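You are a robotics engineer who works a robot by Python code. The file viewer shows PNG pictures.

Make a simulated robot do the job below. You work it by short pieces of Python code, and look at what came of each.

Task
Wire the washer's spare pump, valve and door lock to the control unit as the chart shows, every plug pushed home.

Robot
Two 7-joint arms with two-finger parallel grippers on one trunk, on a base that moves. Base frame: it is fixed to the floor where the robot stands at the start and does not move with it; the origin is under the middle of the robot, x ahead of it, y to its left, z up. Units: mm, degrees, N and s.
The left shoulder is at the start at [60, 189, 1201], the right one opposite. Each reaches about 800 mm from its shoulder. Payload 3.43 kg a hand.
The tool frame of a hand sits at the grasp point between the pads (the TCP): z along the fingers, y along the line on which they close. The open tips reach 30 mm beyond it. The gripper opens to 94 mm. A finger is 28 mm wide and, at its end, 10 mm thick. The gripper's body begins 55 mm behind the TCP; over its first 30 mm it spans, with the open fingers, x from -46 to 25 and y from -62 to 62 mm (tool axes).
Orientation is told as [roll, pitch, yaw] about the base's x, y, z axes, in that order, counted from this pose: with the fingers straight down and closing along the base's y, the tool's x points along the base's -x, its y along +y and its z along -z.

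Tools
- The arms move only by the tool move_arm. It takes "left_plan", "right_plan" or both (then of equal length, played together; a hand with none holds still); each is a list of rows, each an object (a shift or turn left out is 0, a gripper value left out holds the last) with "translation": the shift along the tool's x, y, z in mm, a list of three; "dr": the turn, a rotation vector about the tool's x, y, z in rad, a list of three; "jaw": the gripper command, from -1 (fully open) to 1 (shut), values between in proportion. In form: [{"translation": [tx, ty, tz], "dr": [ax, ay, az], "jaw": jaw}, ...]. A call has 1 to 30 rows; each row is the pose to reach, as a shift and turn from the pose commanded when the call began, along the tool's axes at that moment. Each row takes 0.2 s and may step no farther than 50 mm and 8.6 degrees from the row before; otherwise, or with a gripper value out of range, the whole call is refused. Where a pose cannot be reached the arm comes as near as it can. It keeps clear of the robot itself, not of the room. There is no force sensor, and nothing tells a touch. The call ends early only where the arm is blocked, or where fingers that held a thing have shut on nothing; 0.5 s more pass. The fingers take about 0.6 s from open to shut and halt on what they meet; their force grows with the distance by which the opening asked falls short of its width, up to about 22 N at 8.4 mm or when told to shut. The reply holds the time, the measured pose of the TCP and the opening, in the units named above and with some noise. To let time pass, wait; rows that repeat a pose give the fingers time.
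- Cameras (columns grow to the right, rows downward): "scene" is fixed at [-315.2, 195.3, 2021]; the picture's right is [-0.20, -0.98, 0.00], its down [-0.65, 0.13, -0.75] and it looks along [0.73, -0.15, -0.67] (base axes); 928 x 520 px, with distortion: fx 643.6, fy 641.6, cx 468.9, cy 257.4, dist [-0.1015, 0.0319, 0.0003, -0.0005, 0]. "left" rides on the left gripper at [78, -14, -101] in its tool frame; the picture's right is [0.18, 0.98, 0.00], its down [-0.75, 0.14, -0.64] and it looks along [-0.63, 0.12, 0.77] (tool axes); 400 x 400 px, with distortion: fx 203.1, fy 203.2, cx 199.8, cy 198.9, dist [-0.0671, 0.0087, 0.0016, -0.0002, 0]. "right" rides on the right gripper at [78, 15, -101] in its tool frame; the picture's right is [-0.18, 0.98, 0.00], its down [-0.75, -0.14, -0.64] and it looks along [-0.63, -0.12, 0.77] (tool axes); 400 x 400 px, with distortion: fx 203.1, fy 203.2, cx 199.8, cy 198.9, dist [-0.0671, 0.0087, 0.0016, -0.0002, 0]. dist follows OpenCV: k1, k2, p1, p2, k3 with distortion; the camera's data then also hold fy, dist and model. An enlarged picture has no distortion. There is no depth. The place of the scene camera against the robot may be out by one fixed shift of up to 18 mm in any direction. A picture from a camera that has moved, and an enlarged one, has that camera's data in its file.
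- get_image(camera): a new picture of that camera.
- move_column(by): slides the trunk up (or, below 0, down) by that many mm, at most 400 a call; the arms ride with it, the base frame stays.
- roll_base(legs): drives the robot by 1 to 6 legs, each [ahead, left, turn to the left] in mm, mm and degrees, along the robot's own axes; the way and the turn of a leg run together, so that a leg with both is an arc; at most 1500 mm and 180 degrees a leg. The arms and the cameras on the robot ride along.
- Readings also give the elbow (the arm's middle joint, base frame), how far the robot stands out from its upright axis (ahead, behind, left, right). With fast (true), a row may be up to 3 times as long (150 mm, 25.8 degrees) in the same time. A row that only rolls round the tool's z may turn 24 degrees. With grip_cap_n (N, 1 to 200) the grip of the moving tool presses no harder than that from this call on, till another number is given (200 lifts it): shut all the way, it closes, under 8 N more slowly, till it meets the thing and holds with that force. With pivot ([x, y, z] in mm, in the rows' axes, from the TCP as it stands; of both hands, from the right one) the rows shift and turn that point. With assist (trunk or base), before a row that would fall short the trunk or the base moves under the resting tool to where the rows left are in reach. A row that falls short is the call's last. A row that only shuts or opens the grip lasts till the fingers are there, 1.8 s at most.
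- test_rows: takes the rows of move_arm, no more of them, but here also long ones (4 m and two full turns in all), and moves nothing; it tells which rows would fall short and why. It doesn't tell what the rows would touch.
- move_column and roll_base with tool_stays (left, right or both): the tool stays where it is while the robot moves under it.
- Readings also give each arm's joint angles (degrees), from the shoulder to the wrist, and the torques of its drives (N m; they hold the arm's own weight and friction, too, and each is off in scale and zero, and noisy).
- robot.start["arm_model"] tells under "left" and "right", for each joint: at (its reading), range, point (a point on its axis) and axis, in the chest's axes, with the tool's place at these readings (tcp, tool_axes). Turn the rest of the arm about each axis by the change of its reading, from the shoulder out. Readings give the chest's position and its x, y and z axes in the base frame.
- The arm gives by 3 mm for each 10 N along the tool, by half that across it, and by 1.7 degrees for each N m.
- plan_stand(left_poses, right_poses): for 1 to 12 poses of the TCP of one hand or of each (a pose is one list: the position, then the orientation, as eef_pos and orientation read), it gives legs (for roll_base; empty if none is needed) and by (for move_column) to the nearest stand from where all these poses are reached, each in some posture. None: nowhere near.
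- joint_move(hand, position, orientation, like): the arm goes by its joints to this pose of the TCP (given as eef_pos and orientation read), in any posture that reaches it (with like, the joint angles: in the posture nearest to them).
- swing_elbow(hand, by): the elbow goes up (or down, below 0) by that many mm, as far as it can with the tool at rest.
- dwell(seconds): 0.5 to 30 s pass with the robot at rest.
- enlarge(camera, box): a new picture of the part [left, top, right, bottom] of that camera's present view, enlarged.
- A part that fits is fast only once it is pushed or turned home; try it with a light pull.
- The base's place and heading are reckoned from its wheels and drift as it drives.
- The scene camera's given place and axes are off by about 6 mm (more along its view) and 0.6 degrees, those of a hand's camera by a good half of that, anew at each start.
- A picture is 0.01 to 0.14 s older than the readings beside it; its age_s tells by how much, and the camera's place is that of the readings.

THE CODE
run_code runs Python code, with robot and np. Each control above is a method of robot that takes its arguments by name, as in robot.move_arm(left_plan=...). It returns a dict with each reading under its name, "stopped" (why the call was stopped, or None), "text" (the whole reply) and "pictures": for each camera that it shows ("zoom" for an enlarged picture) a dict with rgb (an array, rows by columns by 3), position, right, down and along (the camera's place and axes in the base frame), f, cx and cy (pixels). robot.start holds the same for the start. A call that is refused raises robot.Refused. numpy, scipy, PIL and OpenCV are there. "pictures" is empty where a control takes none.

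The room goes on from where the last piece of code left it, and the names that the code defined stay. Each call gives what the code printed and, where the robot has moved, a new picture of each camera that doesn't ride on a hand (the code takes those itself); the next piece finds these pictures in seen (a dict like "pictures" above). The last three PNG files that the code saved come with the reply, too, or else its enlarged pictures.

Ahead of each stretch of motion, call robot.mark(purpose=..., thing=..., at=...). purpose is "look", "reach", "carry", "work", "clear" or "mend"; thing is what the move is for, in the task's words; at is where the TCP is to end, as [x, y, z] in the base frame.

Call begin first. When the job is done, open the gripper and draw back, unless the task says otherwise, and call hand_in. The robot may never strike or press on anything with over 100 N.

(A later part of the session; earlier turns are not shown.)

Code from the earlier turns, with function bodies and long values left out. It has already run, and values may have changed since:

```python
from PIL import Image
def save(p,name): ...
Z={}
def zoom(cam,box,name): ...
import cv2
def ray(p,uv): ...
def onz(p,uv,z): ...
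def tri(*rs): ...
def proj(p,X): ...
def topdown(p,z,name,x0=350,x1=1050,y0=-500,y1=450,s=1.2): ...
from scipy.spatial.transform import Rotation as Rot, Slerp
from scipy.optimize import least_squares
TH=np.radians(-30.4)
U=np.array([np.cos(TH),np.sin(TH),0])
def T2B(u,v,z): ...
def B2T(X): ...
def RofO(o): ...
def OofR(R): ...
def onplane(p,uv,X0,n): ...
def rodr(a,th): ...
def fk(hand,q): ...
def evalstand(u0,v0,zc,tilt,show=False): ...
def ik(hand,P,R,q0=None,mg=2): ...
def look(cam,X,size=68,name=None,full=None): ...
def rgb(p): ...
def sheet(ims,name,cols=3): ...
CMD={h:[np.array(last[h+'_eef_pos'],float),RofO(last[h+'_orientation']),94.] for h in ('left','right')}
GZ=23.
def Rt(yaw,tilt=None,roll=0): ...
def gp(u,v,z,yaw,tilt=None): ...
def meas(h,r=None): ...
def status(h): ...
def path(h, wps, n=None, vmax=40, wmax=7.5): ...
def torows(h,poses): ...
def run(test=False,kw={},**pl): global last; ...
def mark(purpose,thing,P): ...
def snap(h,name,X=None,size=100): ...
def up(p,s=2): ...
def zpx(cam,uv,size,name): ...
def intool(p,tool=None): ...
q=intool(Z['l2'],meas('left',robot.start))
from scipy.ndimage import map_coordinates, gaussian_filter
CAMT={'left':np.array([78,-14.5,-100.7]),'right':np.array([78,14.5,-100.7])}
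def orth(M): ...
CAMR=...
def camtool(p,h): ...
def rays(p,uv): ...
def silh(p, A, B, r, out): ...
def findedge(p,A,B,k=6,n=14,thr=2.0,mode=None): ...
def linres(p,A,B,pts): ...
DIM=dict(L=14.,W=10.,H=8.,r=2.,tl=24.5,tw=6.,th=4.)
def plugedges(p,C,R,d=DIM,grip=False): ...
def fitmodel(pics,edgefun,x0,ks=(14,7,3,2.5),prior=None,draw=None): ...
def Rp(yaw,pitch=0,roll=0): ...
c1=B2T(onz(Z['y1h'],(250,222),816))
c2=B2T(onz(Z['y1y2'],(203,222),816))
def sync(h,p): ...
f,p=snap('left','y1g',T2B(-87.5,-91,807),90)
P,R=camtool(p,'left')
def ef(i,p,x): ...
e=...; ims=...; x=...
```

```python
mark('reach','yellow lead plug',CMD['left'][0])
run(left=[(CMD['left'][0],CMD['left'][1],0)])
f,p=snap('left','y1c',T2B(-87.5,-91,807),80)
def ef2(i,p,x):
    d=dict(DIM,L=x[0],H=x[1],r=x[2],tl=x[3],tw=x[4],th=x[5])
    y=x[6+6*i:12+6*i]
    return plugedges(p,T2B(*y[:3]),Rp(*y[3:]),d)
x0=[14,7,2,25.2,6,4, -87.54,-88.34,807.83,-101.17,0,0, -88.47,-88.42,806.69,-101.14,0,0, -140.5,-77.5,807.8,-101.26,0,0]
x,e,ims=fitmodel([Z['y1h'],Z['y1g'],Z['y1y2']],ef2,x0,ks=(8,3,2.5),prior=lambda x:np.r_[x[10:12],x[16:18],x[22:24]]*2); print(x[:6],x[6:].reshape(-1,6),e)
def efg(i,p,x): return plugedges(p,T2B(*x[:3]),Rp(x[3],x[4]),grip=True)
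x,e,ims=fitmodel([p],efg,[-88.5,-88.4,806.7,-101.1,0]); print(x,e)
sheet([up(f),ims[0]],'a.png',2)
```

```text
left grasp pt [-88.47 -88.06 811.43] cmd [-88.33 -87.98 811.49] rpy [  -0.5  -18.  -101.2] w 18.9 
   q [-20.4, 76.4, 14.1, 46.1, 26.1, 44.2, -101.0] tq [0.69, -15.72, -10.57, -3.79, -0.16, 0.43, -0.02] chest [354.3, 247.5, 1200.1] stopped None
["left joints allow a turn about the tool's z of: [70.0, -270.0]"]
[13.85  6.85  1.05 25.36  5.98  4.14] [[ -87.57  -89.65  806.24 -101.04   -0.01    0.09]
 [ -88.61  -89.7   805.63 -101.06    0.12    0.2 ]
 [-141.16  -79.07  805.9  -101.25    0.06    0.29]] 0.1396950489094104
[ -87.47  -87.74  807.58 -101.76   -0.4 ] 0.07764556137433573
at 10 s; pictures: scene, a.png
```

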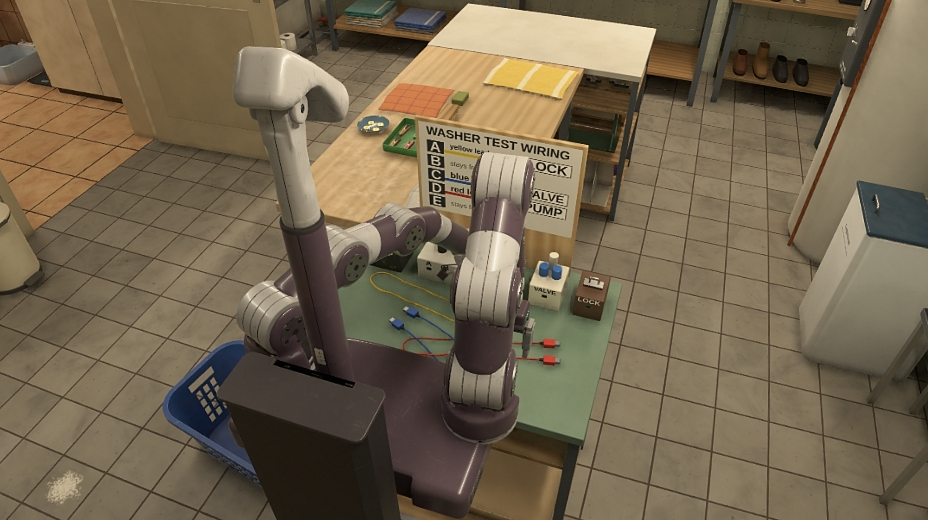

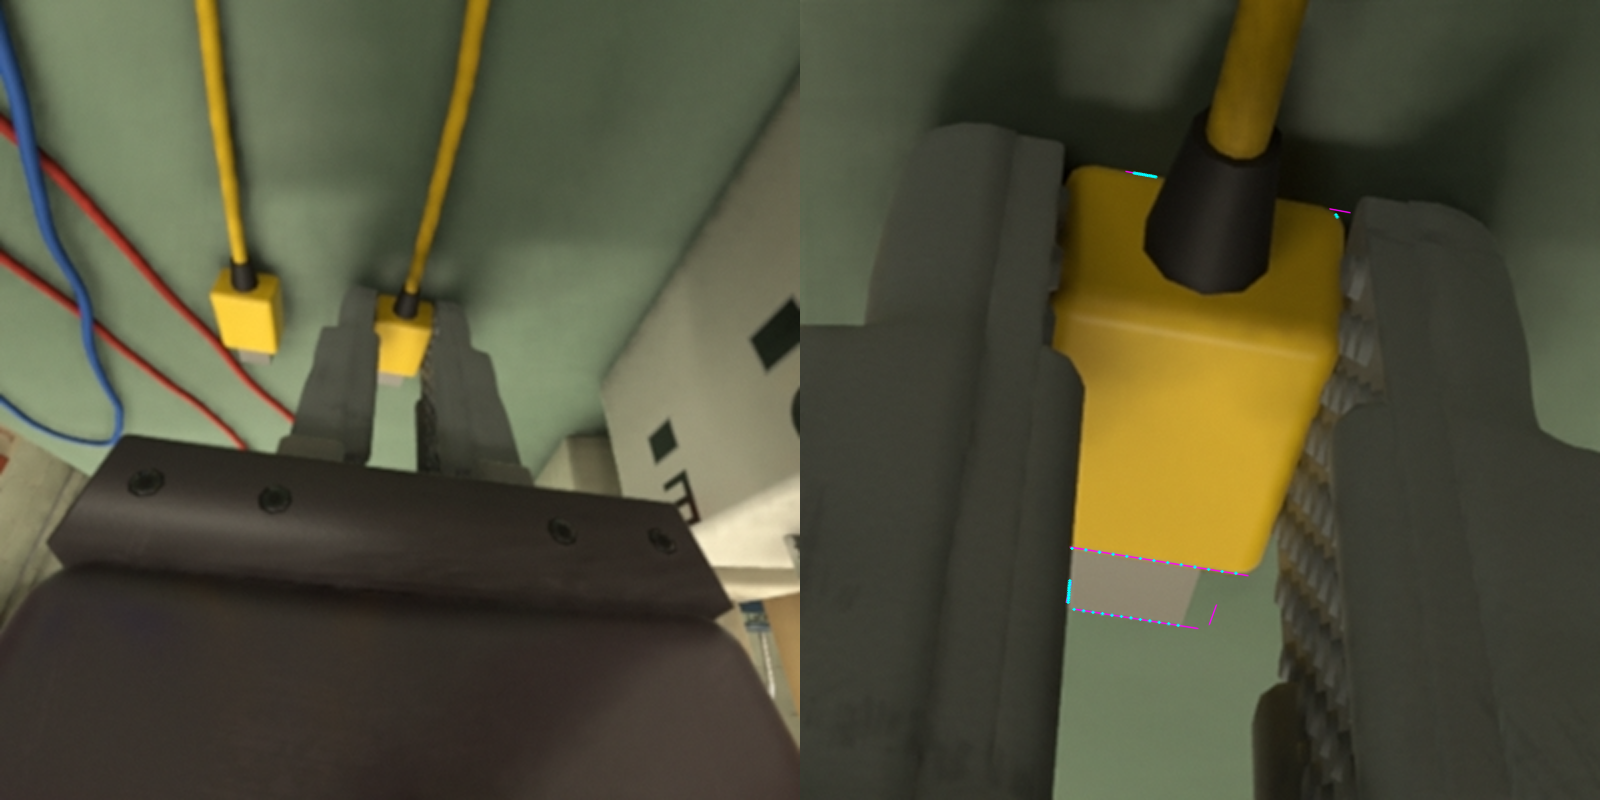

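```python
def ef3(i,p,x):
    d=dict(DIM,r=x[0],tl=x[1],tw=x[2],th=x[3]); y=x[4+6*i:10+6*i]
    return plugedges(p,T2B(*y[:3]),Rp(*y[3:]),d)
x,e,ims=fitmodel([Z['y1h'],Z['y1g'],Z['y1y2']],ef3,x0[2:],ks=(8,3,2.5),prior=lambda x:np.r_[x[8:10],x[14:16],x[20:22]]*2); print(x[:4],x[4:].reshape(-1,6),e)
DIM.update(r=1.5,tl=float(x[1]),tw=6.,th=4.)
RTP=Rt(0).T@Rp(0)   # plug axes in the tool frame
def gripedges(p,C,R,h):
    d=DIM;L,W,H,r=d['L'],d['W'],d['H'],d['r']; l,w,hh=L-r,W-r,H-r; tl,tw,th=d['tl'],d['tw'],d['th']; s=1 if h=='left' else -1; E=[]
    def add(a,b,rr,out): E.append(silh(p,C+R@np.array(a,float),C+R@np.array(b,float),rr,R@np.array(out,float)))
    add((l,-s*4,hh),(l,s*(w-1),hh),r,(1,0,1))
    add((-l,-w+.3,-hh),(-l,-w+2,-hh),r,(-1,0,-1)); add((-l,w-2,-hh),(-l,w-.3,-hh),r,(-1,0,-1))
    add((-l+2,s*w,hh),(l,s*w,hh),r,(0,s,0)); add((-l,s*w,-hh),(-l,s*w,hh-2),r,(0,s,0))
    add((-l,-s*w,-hh),(-l+4,-s*w,-hh),r,(0,-s,0))
    add((tl,-s*3.5,th),(tl,s*(tw-.8),th),0,(1,0,1)); add((tl-3.8,s*tw,th),(tl-.8,s*tw,th),0,(0,s,0))
    return E
def tf(p): return intool(p,camtool(p,p['hand']))
def fitfree(p,x0,ks=(14,7,3,2.5)):
    return fitmodel([p],lambda i,p,x:plugedges(p,T2B(*x[:3]),Rp(x[3])),x0,ks=ks)
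def fitgrip(p,C0,tip=True,ks=(6,3,2.5),sig=0.5):
    q=tf(p);h=p['hand']
    def ef(i,q,x):
        E=gripedges(q,x[:3],RTP@Rot.from_rotvec(np.radians(x[3:6])).as_matrix(),h); return E if tip else E[:-2]
    return fitmodel([q],ef,np.r_[C0,0,0,0],ks=ks,prior=lambda x:np.r_[(x[:3]-C0)*0.3/sig,x[3]*1.0,x[4]*0.3,x[5]*1.0])
xg,e,_=fitfree(Z['y1g'],[-88.5,-89,806.2,-101.1],(5,3,2.5)); P,R=camtool(Z['y1g'],'left'); C0=R.T@(T2B(*xg[:3])-P); print(xg,e,C0, np.degrees(Rot.from_matrix(RTP.T@R.T@Rp(xg[3])).as_rotvec()))
xc,e,ims=fitgrip(Z['y1c'],C0); print(xc,e)
sync('left',Z['y1c'])
pl=path('left',[gp(-88,-80,845,-97),gp(-78,20,875,-50),gp(-62,100,856,-6),gp(-52,110,850,0)])
r=robot.test_rows(left_plan=torows('left',pl)); print(len(pl),r['text'])
if 'every row' in r['text']:
    mark('carry','yellow lead plug to socket A',pl[-1][0]); run(left=pl)
    f,p=snap('left','A1',None,80)
    xc,e,ims=fitgrip(p,C0); print(xc,e)
    sheet([up(f),ims[0]],'a.png',2)
```

```text
[ 1.87 25.16  5.92  4.08] [[ -87.55  -88.54  807.6  -101.09    0.01    0.32]
 [ -88.49  -88.59  806.56 -101.08    0.04    0.43]
 [-140.66  -77.99  807.36 -101.19    0.17    0.26]] 0.10873112414922712
[ -88.57  -89.57  805.77 -101.17] 0.2971512576993087 [ 0.25  0.11 28.93] [0.31 0.16 0.26]
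[-0.23 -0.54 29.56 -0.1  -1.81 -0.56] 0.08370907908244501
19 every row is in reach
left grasp pt [-50.98 110.08 852.56] cmd [-52. 110. 850.] rpy [  0.  -18.3   0. ] w 18.9 
   q [-6.7, 61.0, 8.9, 85.0, -15.5, 7.0, 20.6] tq [0.23, -14.13, -9.93, -2.82, -0.27, 0.03, -0.04] chest [354.5, 248.0, 1200.1] stopped None
["left joints allow a turn about the tool's z of: [190.0, -150.0]"]
[-1.11 -0.15 31.14 -0.19 -2.63 -0.82] 0.3040899335617363
at 15 s; pictures: scene, a.png
```

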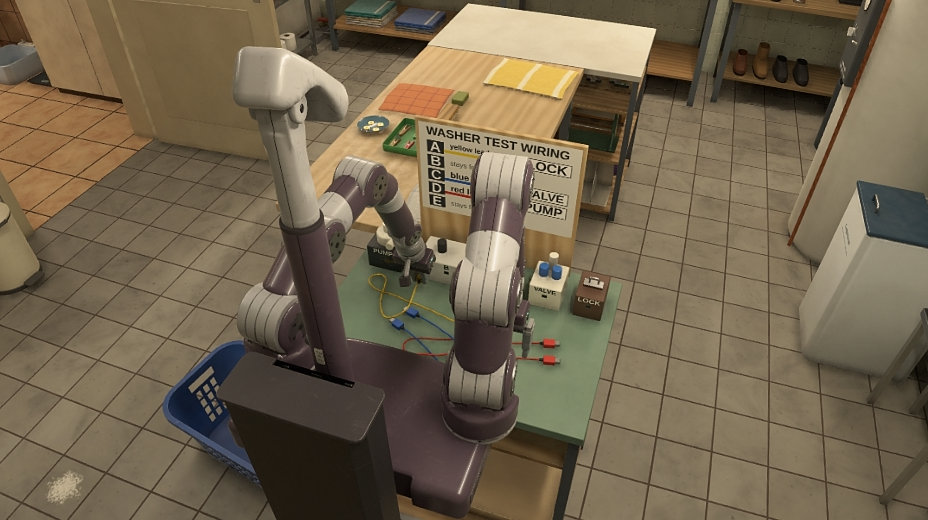

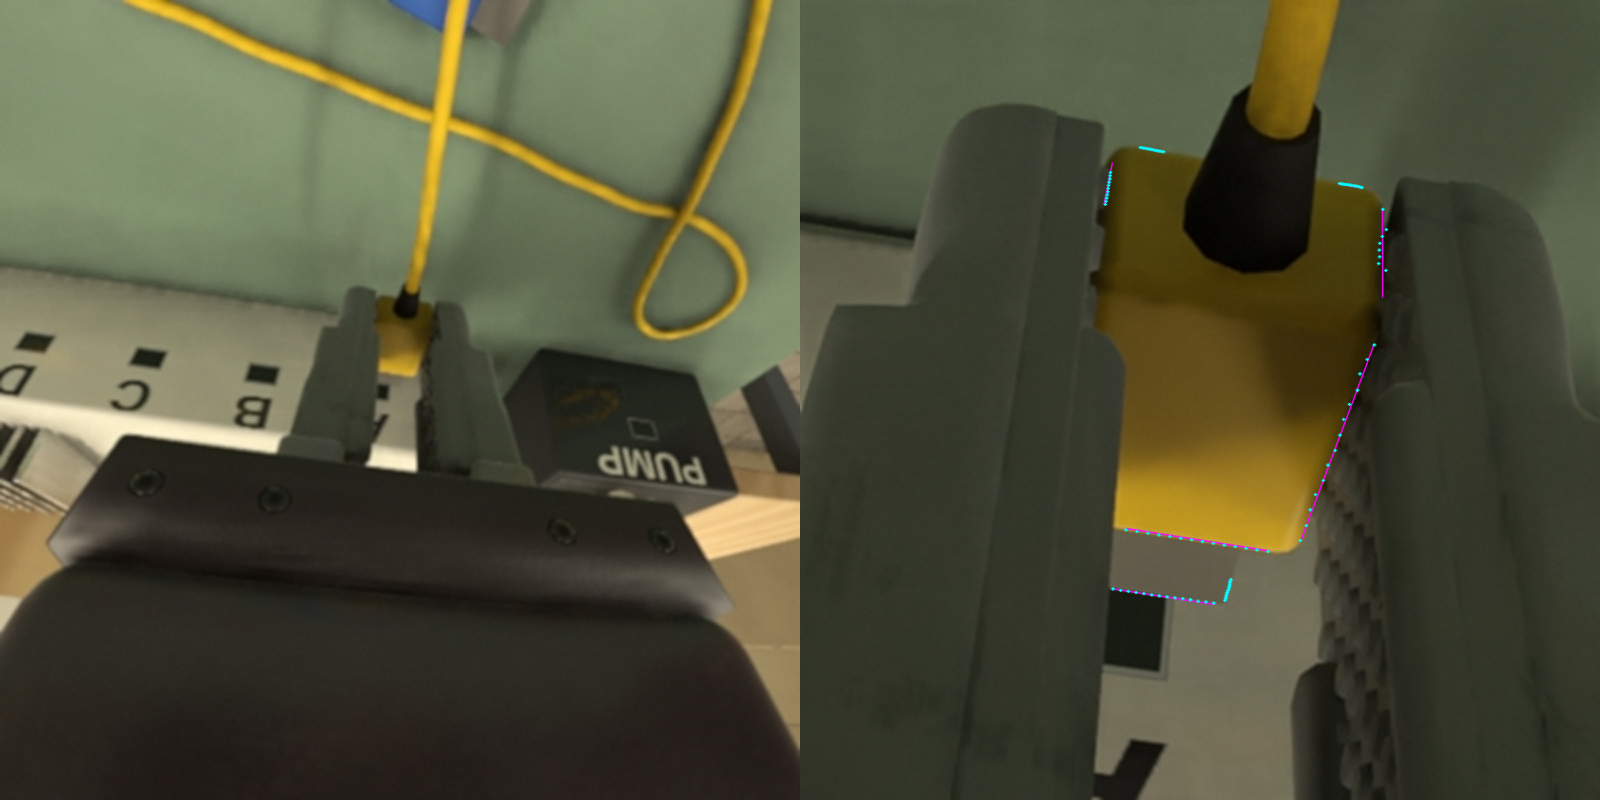

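```python
DIM.update(r=1.9,tl=25.15,tw=5.95,th=4.0)
xg,e,_=fitfree(Z['y1g'],[-88.5,-89,806.2,-101.1],(5,3,2.5)); P,R=camtool(Z['y1g'],'left'); C0=R.T@(T2B(*xg[:3])-P); print(xg,e,C0)
for k in ('y1g','y1c','A1'):
    xc,e,ims=fitgrip(Z[k],C0,sig=0.1); print(k,xc,e,'tip',xc[:3]+RTP@Rot.from_rotvec(np.radians(xc[3:])).apply([26,0,0]))
SV=dict(A=100,B=50,C=0,D=-50,E=-100)
SD=dict(w=6.4,h=4.4)
def zx(h,X,size,name):
    p=look(h,X,size,name); p['hand']=h; return p
def sockedges(C,R,w,h,which='tblr'):
    E=[]
    def add(a,b,m): E.append((C+R@np.array([0,*a],float),C+R@np.array([0,*b],float),m))
    m=.9
    if 't' in which: add((-w+m,h),(w-m,h),1)
    if 'l' in which: add((w,h-m),(w,-h+m),1)
    if 'b' in which: add((w-m,-h),(-w+m,-h),1)
    if 'r' in which: add((-w,-h+m),(-w,h-m),1)
    return E
f=Z['A1f']
pts={k:onz(f,uv,845) for k,uv in dict(B=(131,187),C=(74,179),D=(17.5,171),PUMP=(321,214)).items()}
for k in pts: print(k,B2T(pts[k]))
pics=[zx('left',pts[k],68,'A1'+k) for k in ('B','C','D','PUMP')]
def efs(i,p,x):
    R=Rp(x[3],0,x[4]); C=T2B(*x[:3])
    return sockedges(C+R@np.array([0,SV['BCD'[i]],0]),R,x[5],x[6])
x,e,ims=fitmodel(pics[:3],efs,[*B2T(pts['C']),0,0,6.4,4.4],ks=(8,4,2.5)); print(x,e)
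SA=T2B(*x[:3])+Rp(x[3],0,x[4])@np.array([0,100,0]); print('A',B2T(SA))
print(proj(Z['A1'],SA+Rp(x[3],0,x[4])@np.array([0,x[5],x[6]]))*2+[800.5,.5])
sheet(ims+[up(pics[3])],'a.png',2)
```

```text
[ -88.49  -88.56  806.6  -101.15] 0.22649882128699667 [ 0.95 -0.01 27.83]
y1g [ 1.07 -0.06 27.66  0.73  0.11  0.25] 0.058427748312291236 tip [-23.64   0.05  35.74]
y1c [ 0.85 -0.31 27.75 -1.23 -1.11 -1.74] 0.1618478581269773 tip [-24.02  -1.09  35.29]
A1 [ 0.88 -0.51 27.69 -0.43 -0.86 -0.87] 0.16334976139952218 tip [-23.97  -0.9   35.34]
B [ -8.56  56.71 845.  ]
C [ -8.39   6.84 845.  ]
D [ -8.49 -42.52 845.  ]
PUMP [ -9.62 243.68 845.  ]
[ -8.61   7.01 845.08   0.74   0.33   6.49   4.48] 0.019293076243753385
A [ -9.89 107.   845.66]
[[1158.79  671.46]]
at 15 s; pictures: a.png
```

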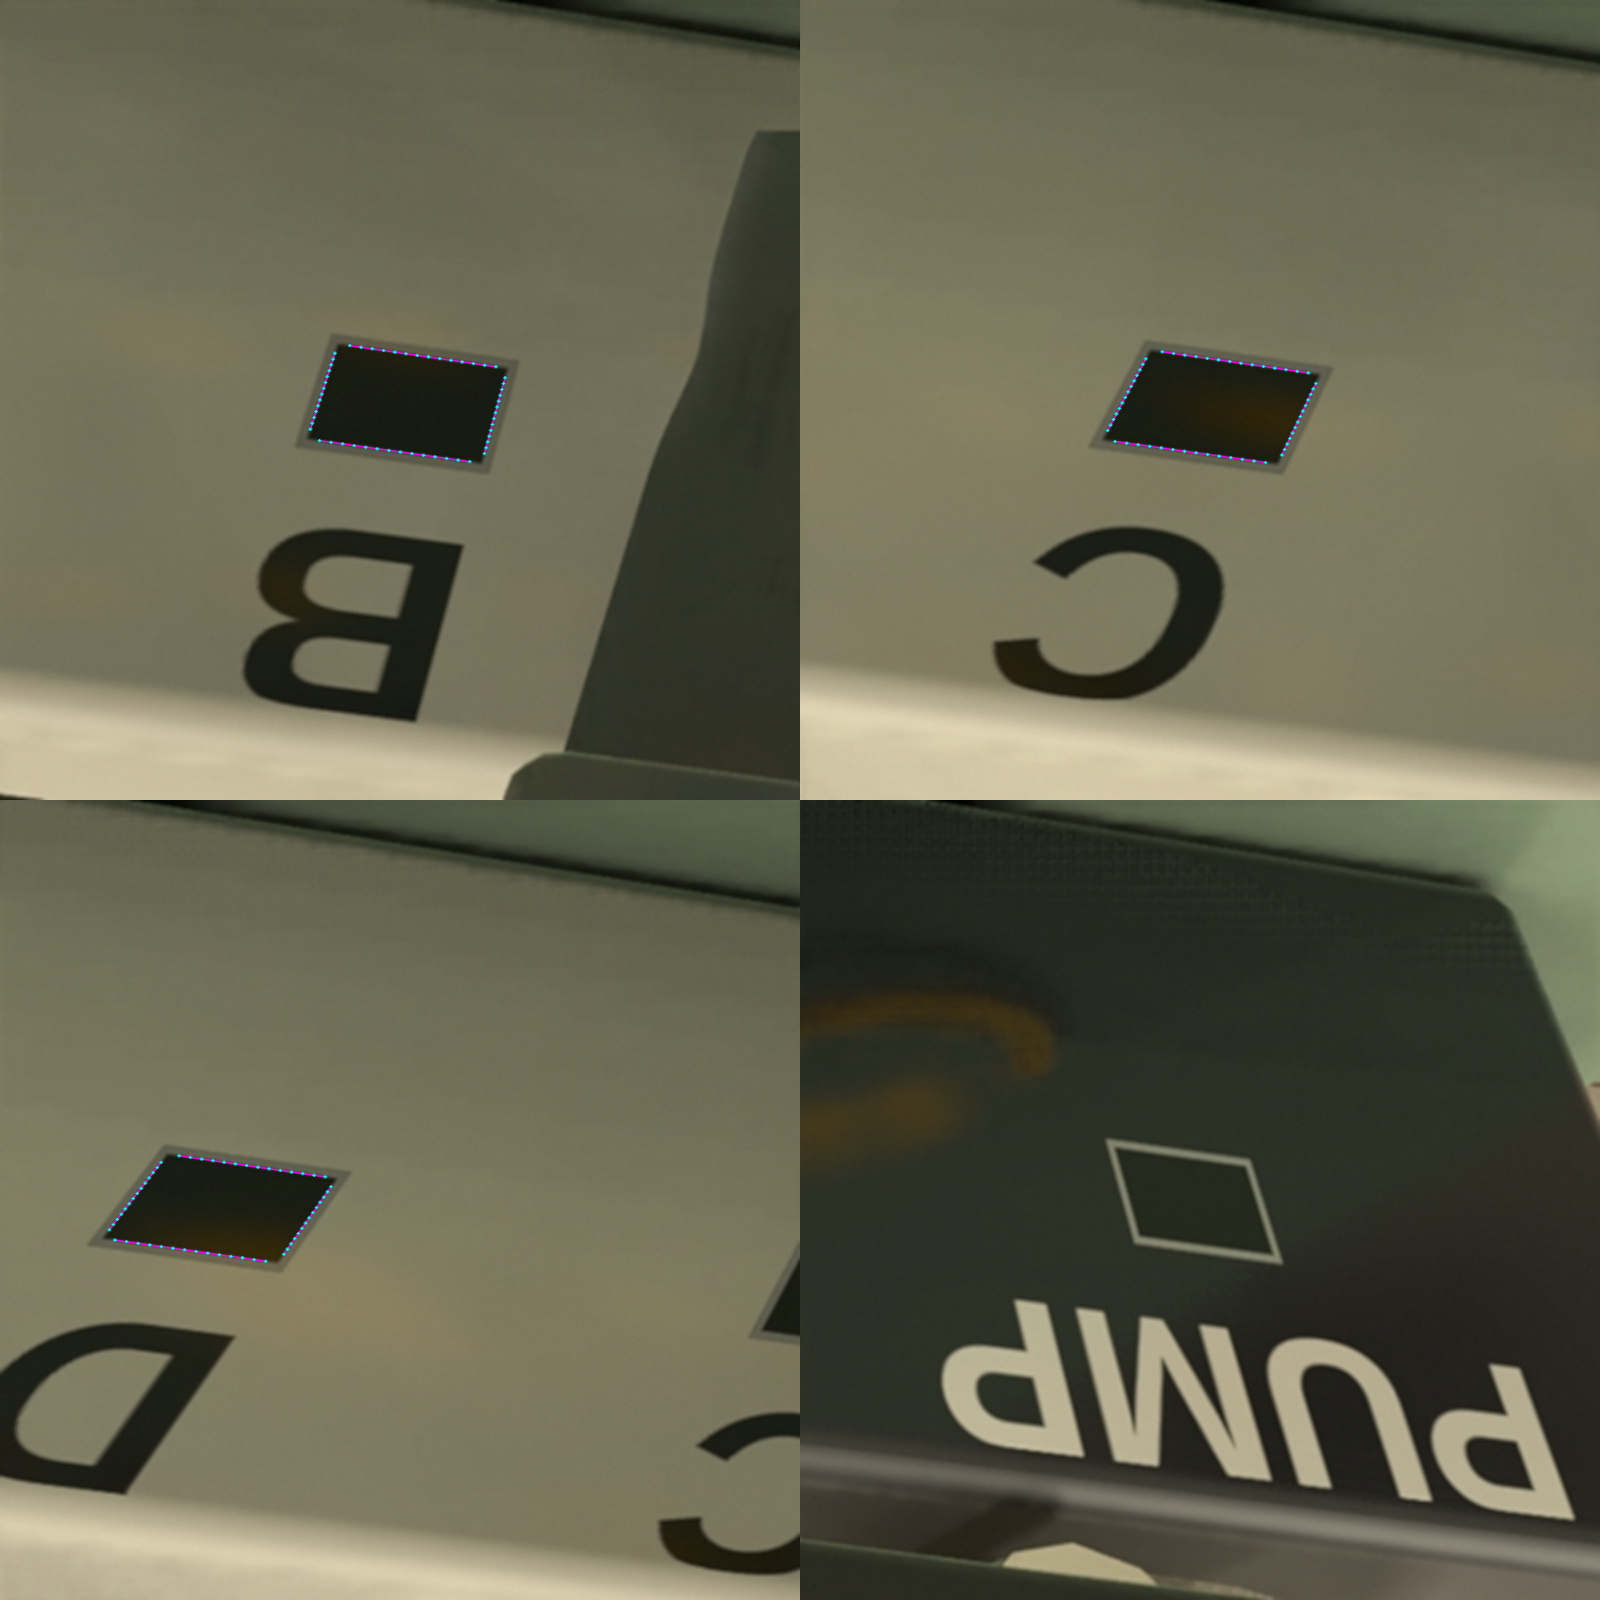

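```python
HOLD={}
def sethold(h,xc,fy=0.5):
    Rm=RTP@Rot.from_rotvec(np.radians(xc[3:])).as_matrix(); tip=xc[:3]+Rm@np.array([26,0,0.])
    HOLD[h]=(tip,RTP@Rot.from_rotvec(np.radians(np.array(xc[3:])*[fy,1,fy])).as_matrix())
def tippose(h,S,Rs,ahead):
    tip,Rm=HOLD[h]; R=Rs@Rm.T; return S+Rs[:,0]*ahead-R@tip,R
def tiperr(h,p,S,Rs):
    P,R=camtool(p,h); tip,Rm=HOLD[h]
    return Rs.T@(P+R@tip-S),np.degrees(Rot.from_matrix(Rs.T@R@Rm).as_rotvec())
def fitrow(h,names,C,yaw,tag):
    pics=[zx(h,C+Rp(yaw)@np.array([0,SV[k],0]),68,tag+k) for k in names]
    def efs(i,p,x):
        R=Rp(x[3],0,x[4]); return sockedges(T2B(*x[:3])+R@np.array([0,SV[names[i]],0]),R,6.49,4.48)
    x,e,ims=fitmodel(pics,efs,[*B2T(C),yaw,0],ks=(16,8,4,2.5)); print('row',x,e)
    return T2B(*x[:3]),Rp(x[3],0,x[4]),ims
sethold('left',np.array([0.9,-0.5,27.75,-0.3,-0.7,-0.7]))
Rs=Rp(0.65,0,0.25); SC=T2B(*x[:3])
print(tiperr('left',Z['A1'],SA,Rs))
sync('left',Z['A1'])
pl=path('left',[tippose('left',SA,Rs,-4)],n=4)
mark('carry','yellow lead plug to socket A',pl[-1][0]); run(left=pl)
f,p=snap('left','A2',None,80)
SC,Rs2,_=fitrow('left','BCD',SC,0.7,'A2'); SA=SC+Rs2[:,1]*100
print(tiperr('left',p,SA,Rs2))
xc,e,ims=fitgrip(p,C0,sig=0.1); print(xc,e)
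sheet([up(f),up(p)],'a.png',2)
save(look('scene',SA+np.array([3,-10,-5]),50),'b.png')
```

```text
(array([-14.69,   3.9 ,   2.58]), array([-0.28, -1.18, -0.94]))
left grasp pt [-40.22 105.99 850.02] cmd [-40.45 107.28 850.47] rpy [  0.3 -17.1   0.9] w 18.9 
   q [-7.5, 63.9, 6.7, 81.1, -12.2, 11.5, 18.9] tq [0.8, -15.71, -9.82, -2.54, -0.46, -0.06, -0.01] chest [354.6, 247.9, 1200.1] stopped None
["left joints allow a turn about the tool's z of: [190.0, -150.0]"]
row [ -7.65   6.57 843.39   0.7    0.4 ] 0.028077662190388927
(array([-4.11, -1.01, -0.42]), array([-0.2 ,  0.13, -0.03]))
[ 0.71 -0.59 27.97  0.1  -1.05 -0.54] 0.18424640480000376
at 16 s; pictures: scene, a.png, b.png
```

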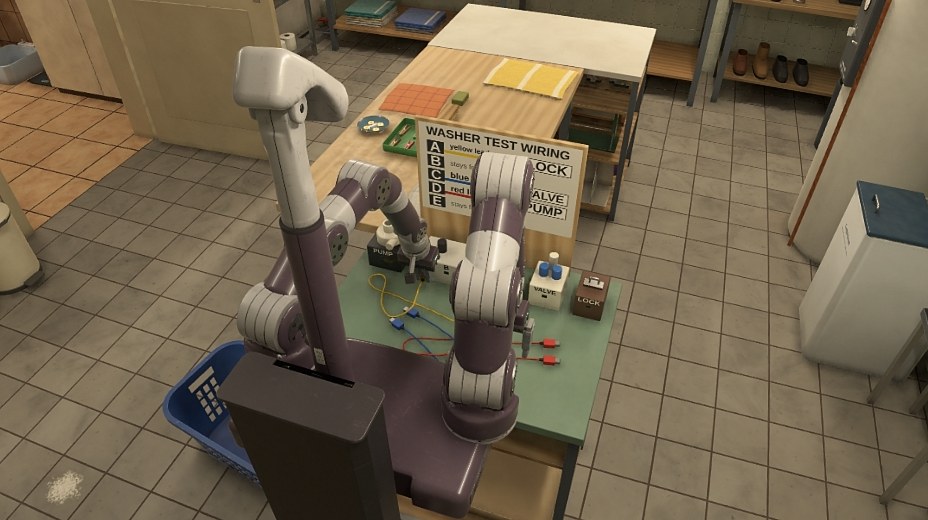

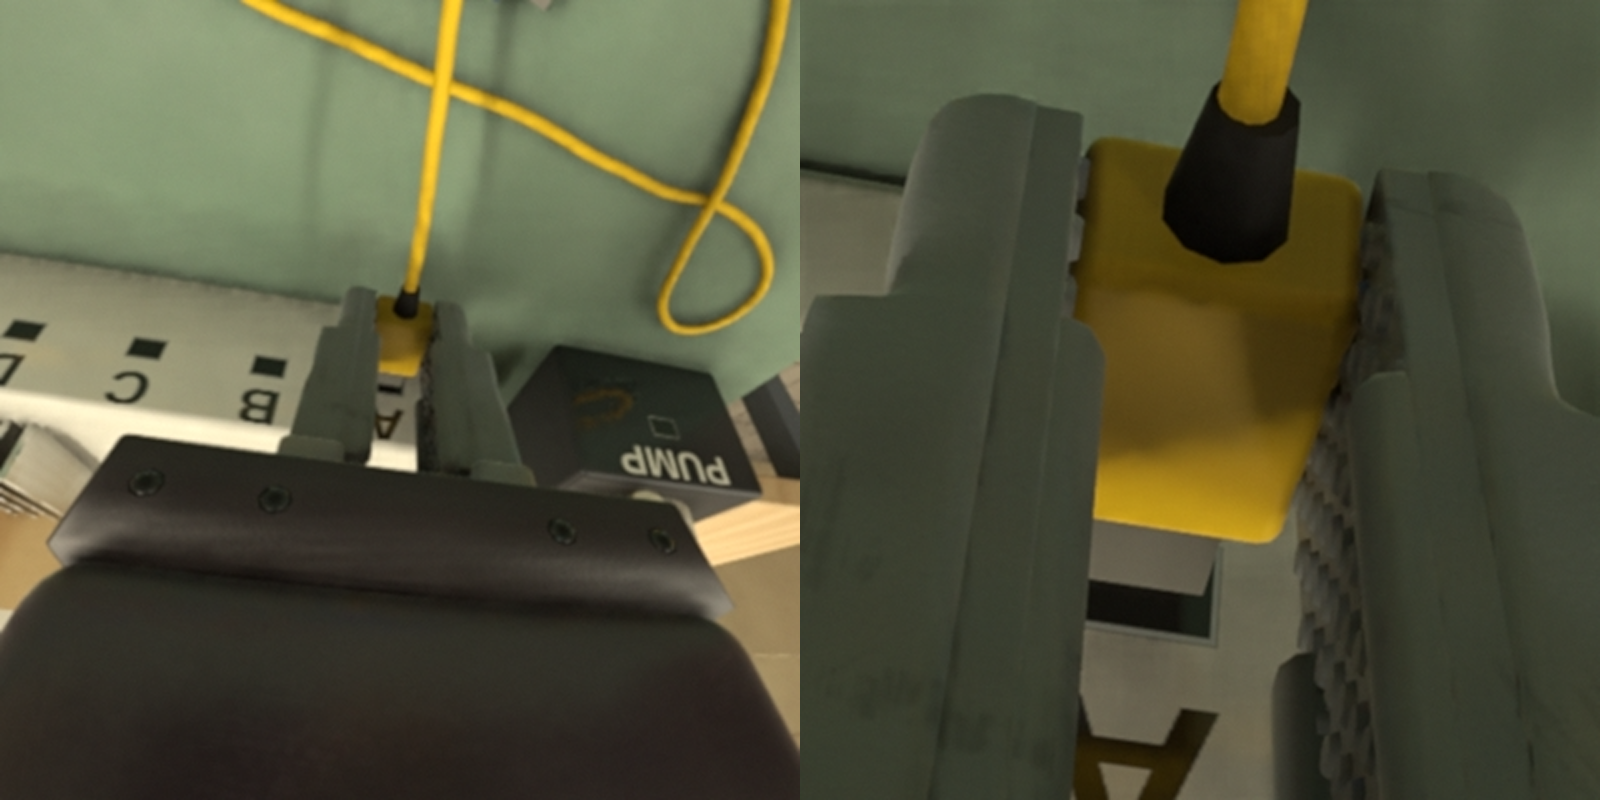

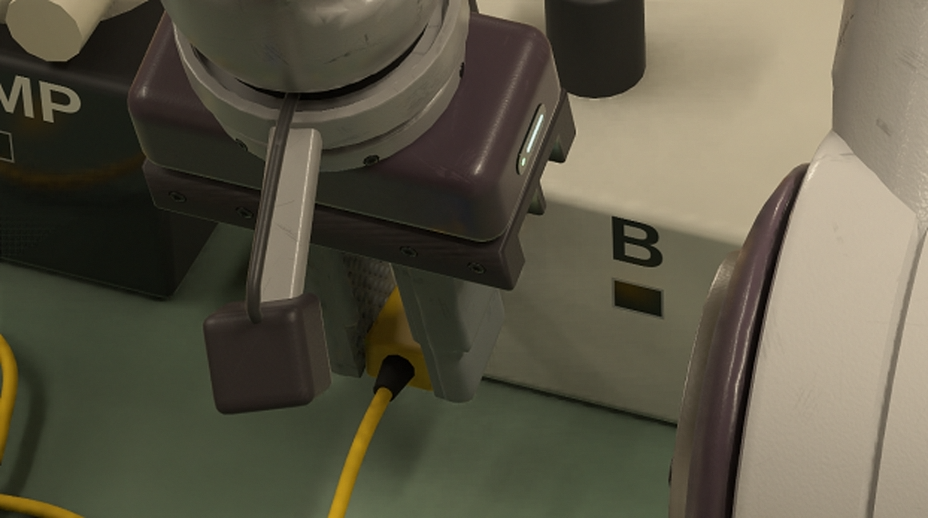

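```python
Rs=Rs2; sync('left',Z['A2'])
def line(h,S,Rs,aheads,w=0): return [(*tippose(h,S,Rs,a),w) for a in aheads]
pl=line('left',SA,Rs,[-3,-1,1.5,4])
mark('work','yellow lead plug into socket A',tippose('left',SA,Rs,12)[0]); run(left=pl)
f,p=snap('left','A3',None,80)
SC_,Rs_,_=fitrow('left','BC',SC,0.7,'A3')
print(tiperr('left',p,SC_+Rs_[:,1]*100,Rs_))
xc,e,ims=fitgrip(p,C0,tip=False,sig=0.1); print(xc,e)
sheet([up(f),up(p)],'a.png',2)
```

```text
left grasp pt [-33.1  107.74 850.1 ] cmd [-31.44 106.89 848.9 ] rpy [  0.8 -16.9   0.8] w 18.9 
   q [-7.4, 65.4, 5.7, 78.8, -11.7, 13.8, 18.1] tq [0.88, -15.73, -10.9, -3.95, -0.46, -0.51, 0.01] chest [353.5, 249.4, 1200.8] stopped None
["left joints allow a turn about the tool's z of: [190.0, -150.0]"]
row [ -8.8    7.66 844.96   0.7    0.42] 0.06058415491535511
(array([ 3.12, -0.22, -0.84]), array([ 0.28,  0.48, -0.09]))
[-0.28 -0.28 29.64 -1.57 -3.08 -1.96] 0.24133537503810298
at 17 s; pictures: scene, a.png
```

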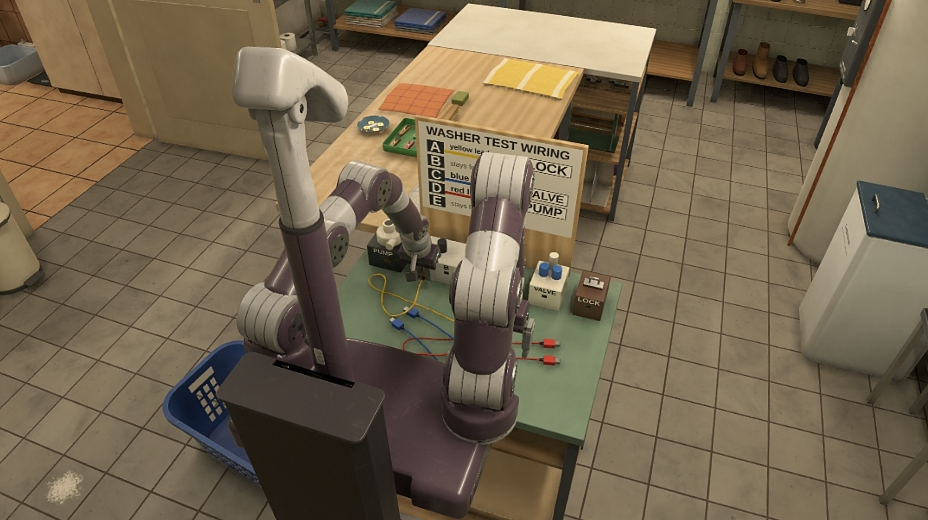

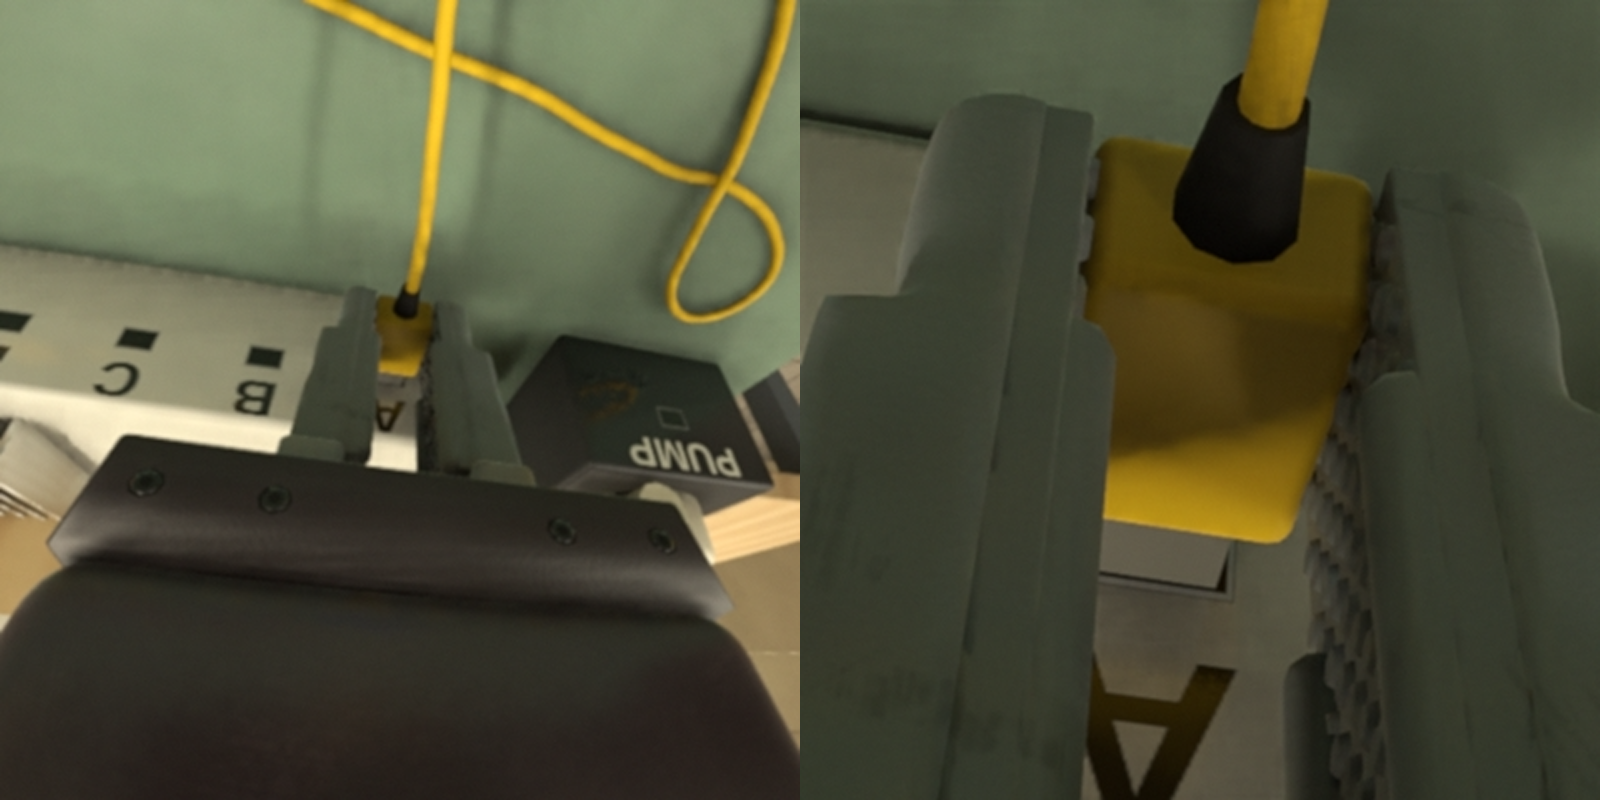

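```python
run(left=line('left',SA,Rs,[7,10,13,15,16]))
f,p=snap('left','A4',None,80)
SC_,Rs_,_=fitrow('left','BC',SC,0.7,'A4')
print(tiperr('left',p,SC_+Rs_[:,1]*100,Rs_))
xc,e,ims=fitgrip(p,C0,tip=False,sig=0.02); print(xc,e)
sheet([up(f),up(p)],'a.png',2)
save(look('scene',SA+np.array([3,-10,-5]),50),'b.png')
```

```text
left grasp pt [-24.57 107.28 850.04] cmd [-19.44 107.04 848.9 ] rpy [  0.8 -16.4   0.7] w 18.9 
   q [-7.2, 67.5, 4.3, 75.6, -9.6, 16.6, 15.7] tq [1.11, -17.37, -13.29, -6.18, -0.53, -1.76, -0.06] chest [353.4, 249.2, 1201.1] stopped None
["left joints allow a turn about the tool's z of: [190.0, -150.0]"]
row [ -8.28   7.14 844.01   0.83   0.5 ] 0.04579343593252303
(array([13.15, -0.06, -1.2 ]), array([ 0.15,  0.76, -0.17]))
[ 0.82 -0.52 27.82 -1.27 -1.34 -1.  ] 0.22702944123678898
at 18 s; pictures: scene, a.png, b.png
```

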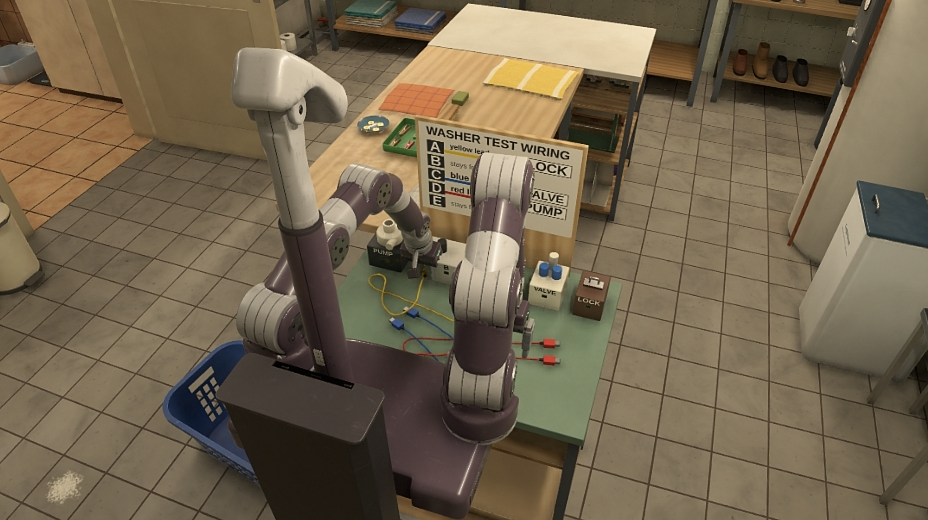

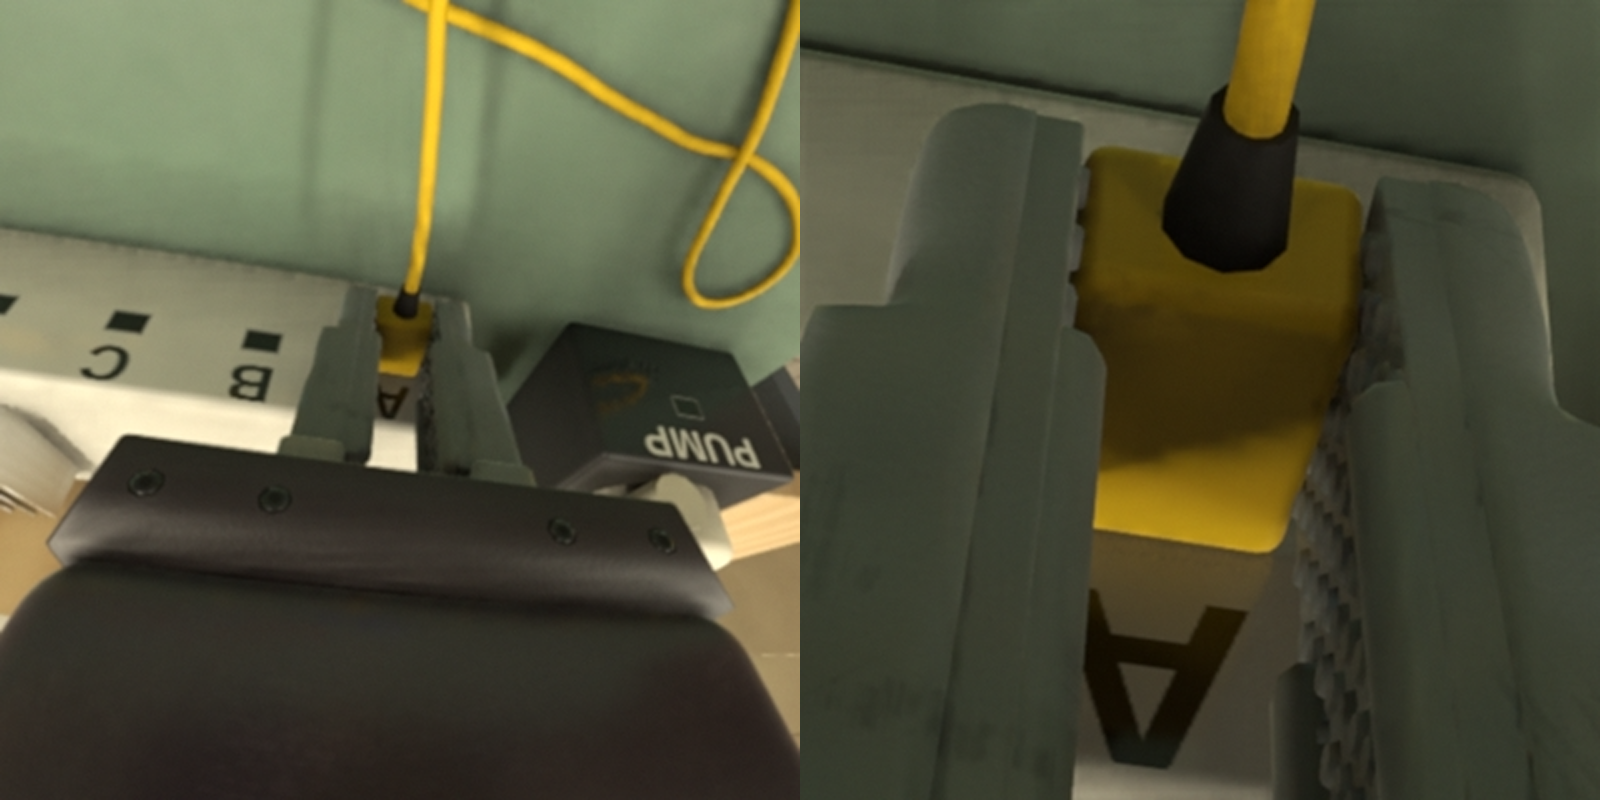

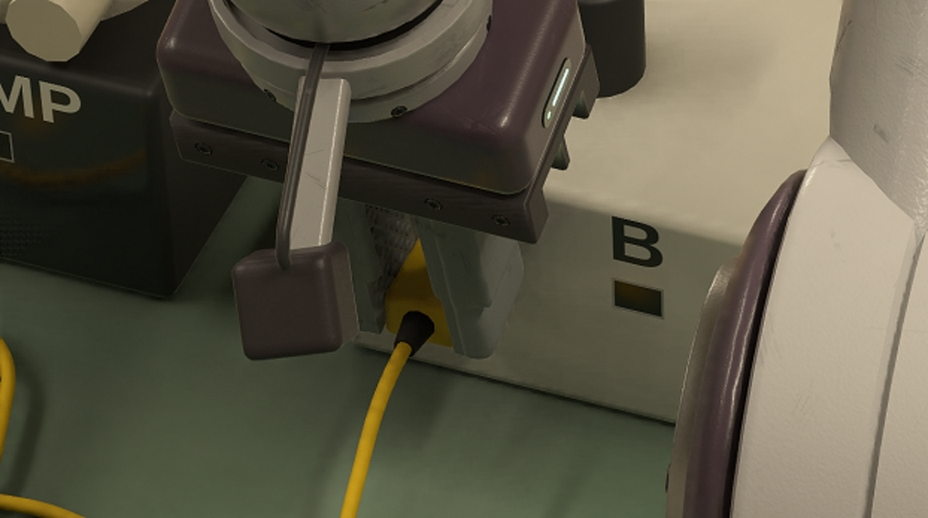

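```python
run(left=line('left',SA,Rs,[18,19.5]))
f,p=snap('left','A5',None,80)
SC_,Rs_,_=fitrow('left','BC',SC,0.7,'A5')
print(tiperr('left',p,SC_+Rs_[:,1]*100,Rs_))
xc,e,ims=fitgrip(p,C0,tip=False,sig=0.02); print(xc,e)
def frontrear(p,C0):
    q=tf(p); E=gripedges(q,C0,RTP,p['hand']); out=[]
    for e in (E[0],E[1]):
        o=findedge(q,e[0],e[1],12); out.append(np.median(linres(q,e[0],e[1],o))*np.linalg.norm(e[0]-q['position'])/q['f'] if len(o) else np.nan)
    return np.array(out)
for k in ('y1g','y1c','A1','A2','A3','A4','A5'): print(k,frontrear(Z[k],C0))
sheet([up(f),up(p)],'a.png',2)
save(look('scene',SA+np.array([3,-10,-5]),50),'b.png')
```

```text
left grasp pt [-24.15 107.36 850.1 ] cmd [-15.94 107.08 848.9 ] rpy [  0.8 -16.1   0.7] w 18.9 
   q [-7.2, 68.0, 4.0, 74.8, -9.1, 17.5, 15.2] tq [1.53, -18.48, -14.72, -7.69, -0.45, -2.61, 0.0] chest [354.8, 251.0, 1200.8] stopped None
["left joints allow a turn about the tool's z of: [190.0, -150.0]"]
row [ -8.31   6.58 845.78   0.83   0.58] 0.036903156028314205
(array([13.58, -0.03, -1.2 ]), array([ 0.23,  1.07, -0.16]))
[ 0.81 -0.28 27.83 -0.3  -1.18 -0.46] 0.16800907464507758
y1g [-0.   -0.07]
y1c [ 0.31 -0.  ]
A1 [0.28 0.04]
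A2 [0.28 0.04]
A3 [0.28 0.06]
A4 [0.28 0.05]
A5 [0.25 0.05]
at 19 s; pictures: scene, a.png, b.png
```

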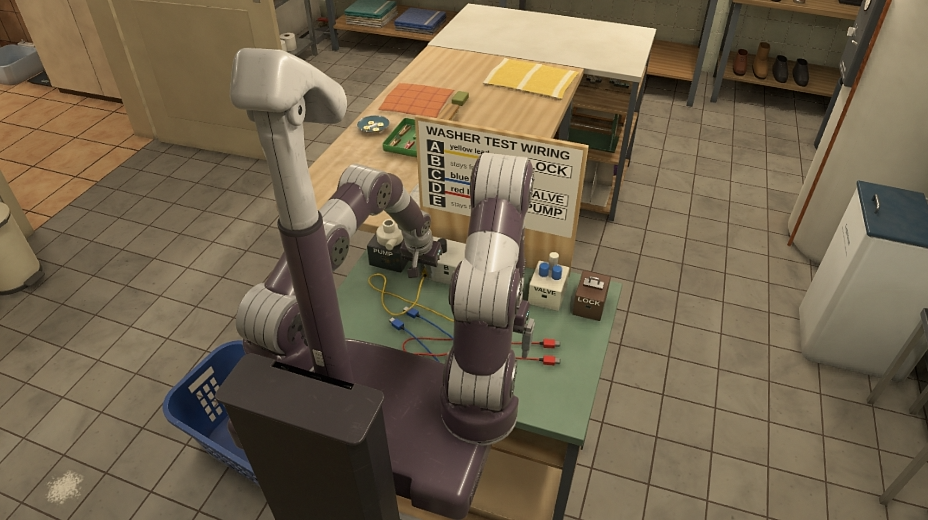

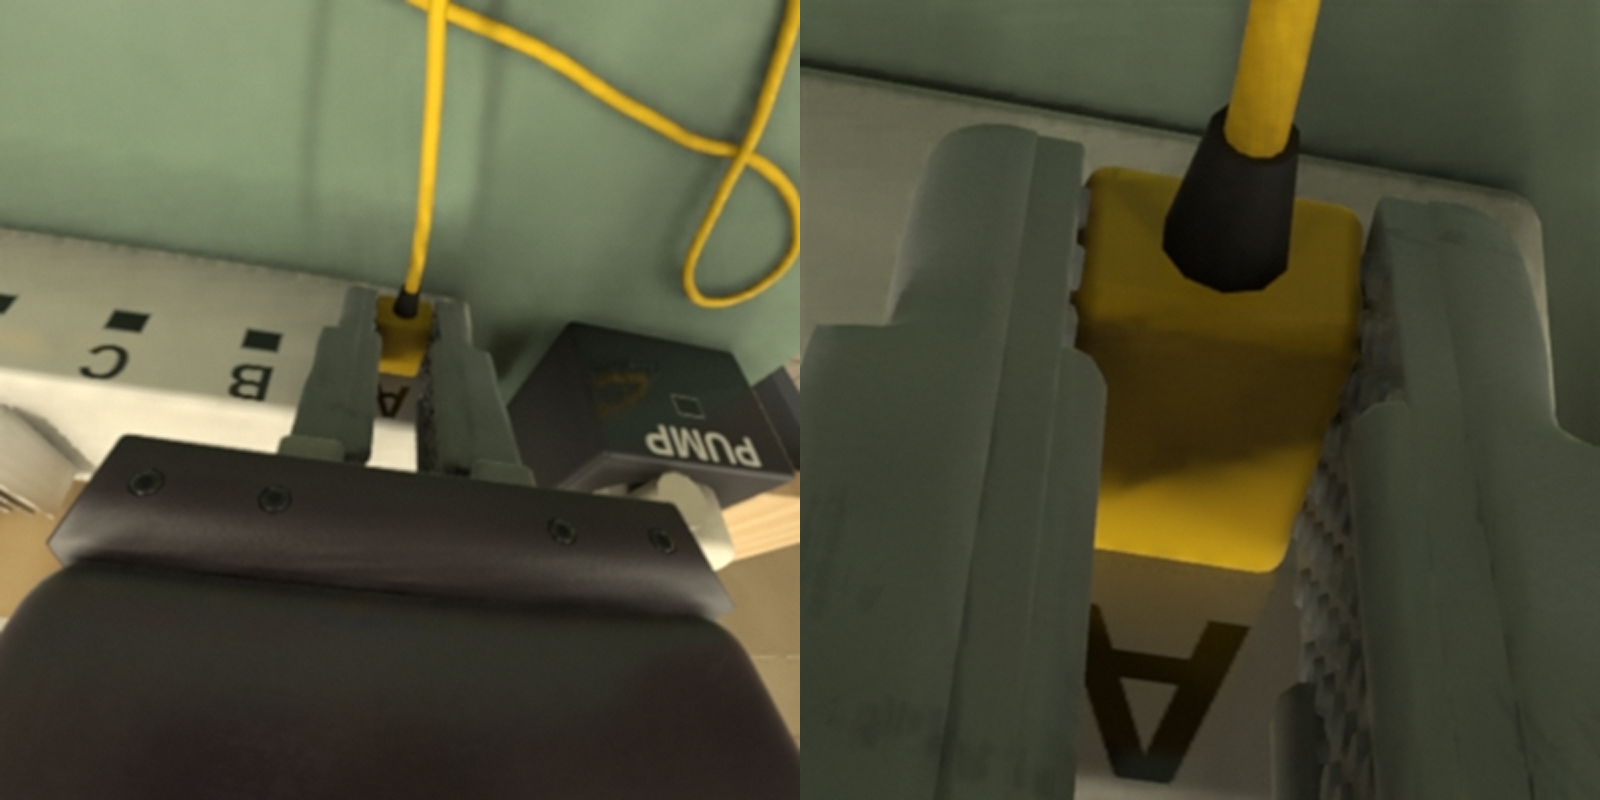

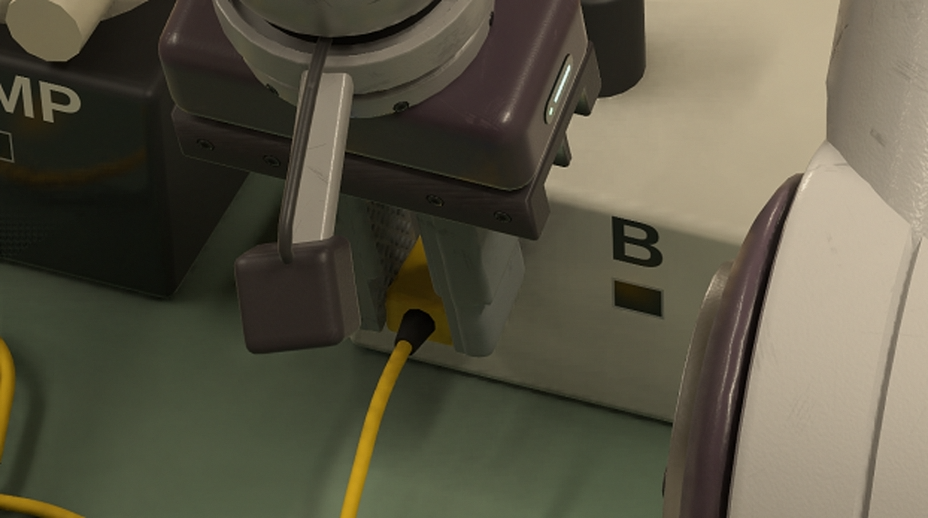

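```python
def efs(i,p,x):
    R=Rp(x[3],0,x[4]); return sum([sockedges(T2B(*x[:3])+R@np.array([0,SV[k],0]),R,x[5],x[6]) for k in 'ABCDE'],[])
xs,e,ims=fitmodel([Z['s1']],efs,[0,0,840,0,0,6.5,4.5],ks=(4,2.5,2),prior=lambda x:np.array([x[4]*3])); print(xs,e)
SSC=T2B(*xs[:3]); SSR=Rp(xs[3],0,xs[4])
ps=look('scene',SSC+SSR@np.array([-20,100,0]),40,'sA')
def drawplug(p,C,R,s=2):
    im=up(p,s); L,W,H,r=14,10,7,1.9; l,w,h=L-r,W-r,H-r
    for a,b,out in [((-l,-w,-h),(-l,w,-h),(-1,0,-1)),((-l,w,-h),(-l,w,h),(0,1,0)),((-l,w,h),(l,w,h),(0,1,1)),((l,-w,h),(l,w,h),(1,0,1)),((-l,-w,-h),(l,-w,-h),(0,-1,-1)),((l,-w,-h),(l,-w,h),(0,-1,0))]:
        A,B=silh(p,C+R@np.array(a),C+R@np.array(b),r,R@np.array(out,float))
        a,b=((proj(p,np.array([A,B]))*s+(s-1)/2)*16).astype(int); cv2.line(im,tuple(map(int,a)),tuple(map(int,b)),(255,0,255),1,cv2.LINE_AA,4)
    return im
im=drawplug(ps,SSC+SSR@np.array([-14,100,0]),SSR,3)
im=(255*(im/255.)**0.6).astype(np.uint8)
Image.fromarray(im[350:1200,900:1900]).save('a.png')
```

```text
[ -4.33  -1.26 844.4   -0.11  -0.03   6.65   4.69] 0.029660610427013626
at 19 s; pictures: a.png
```

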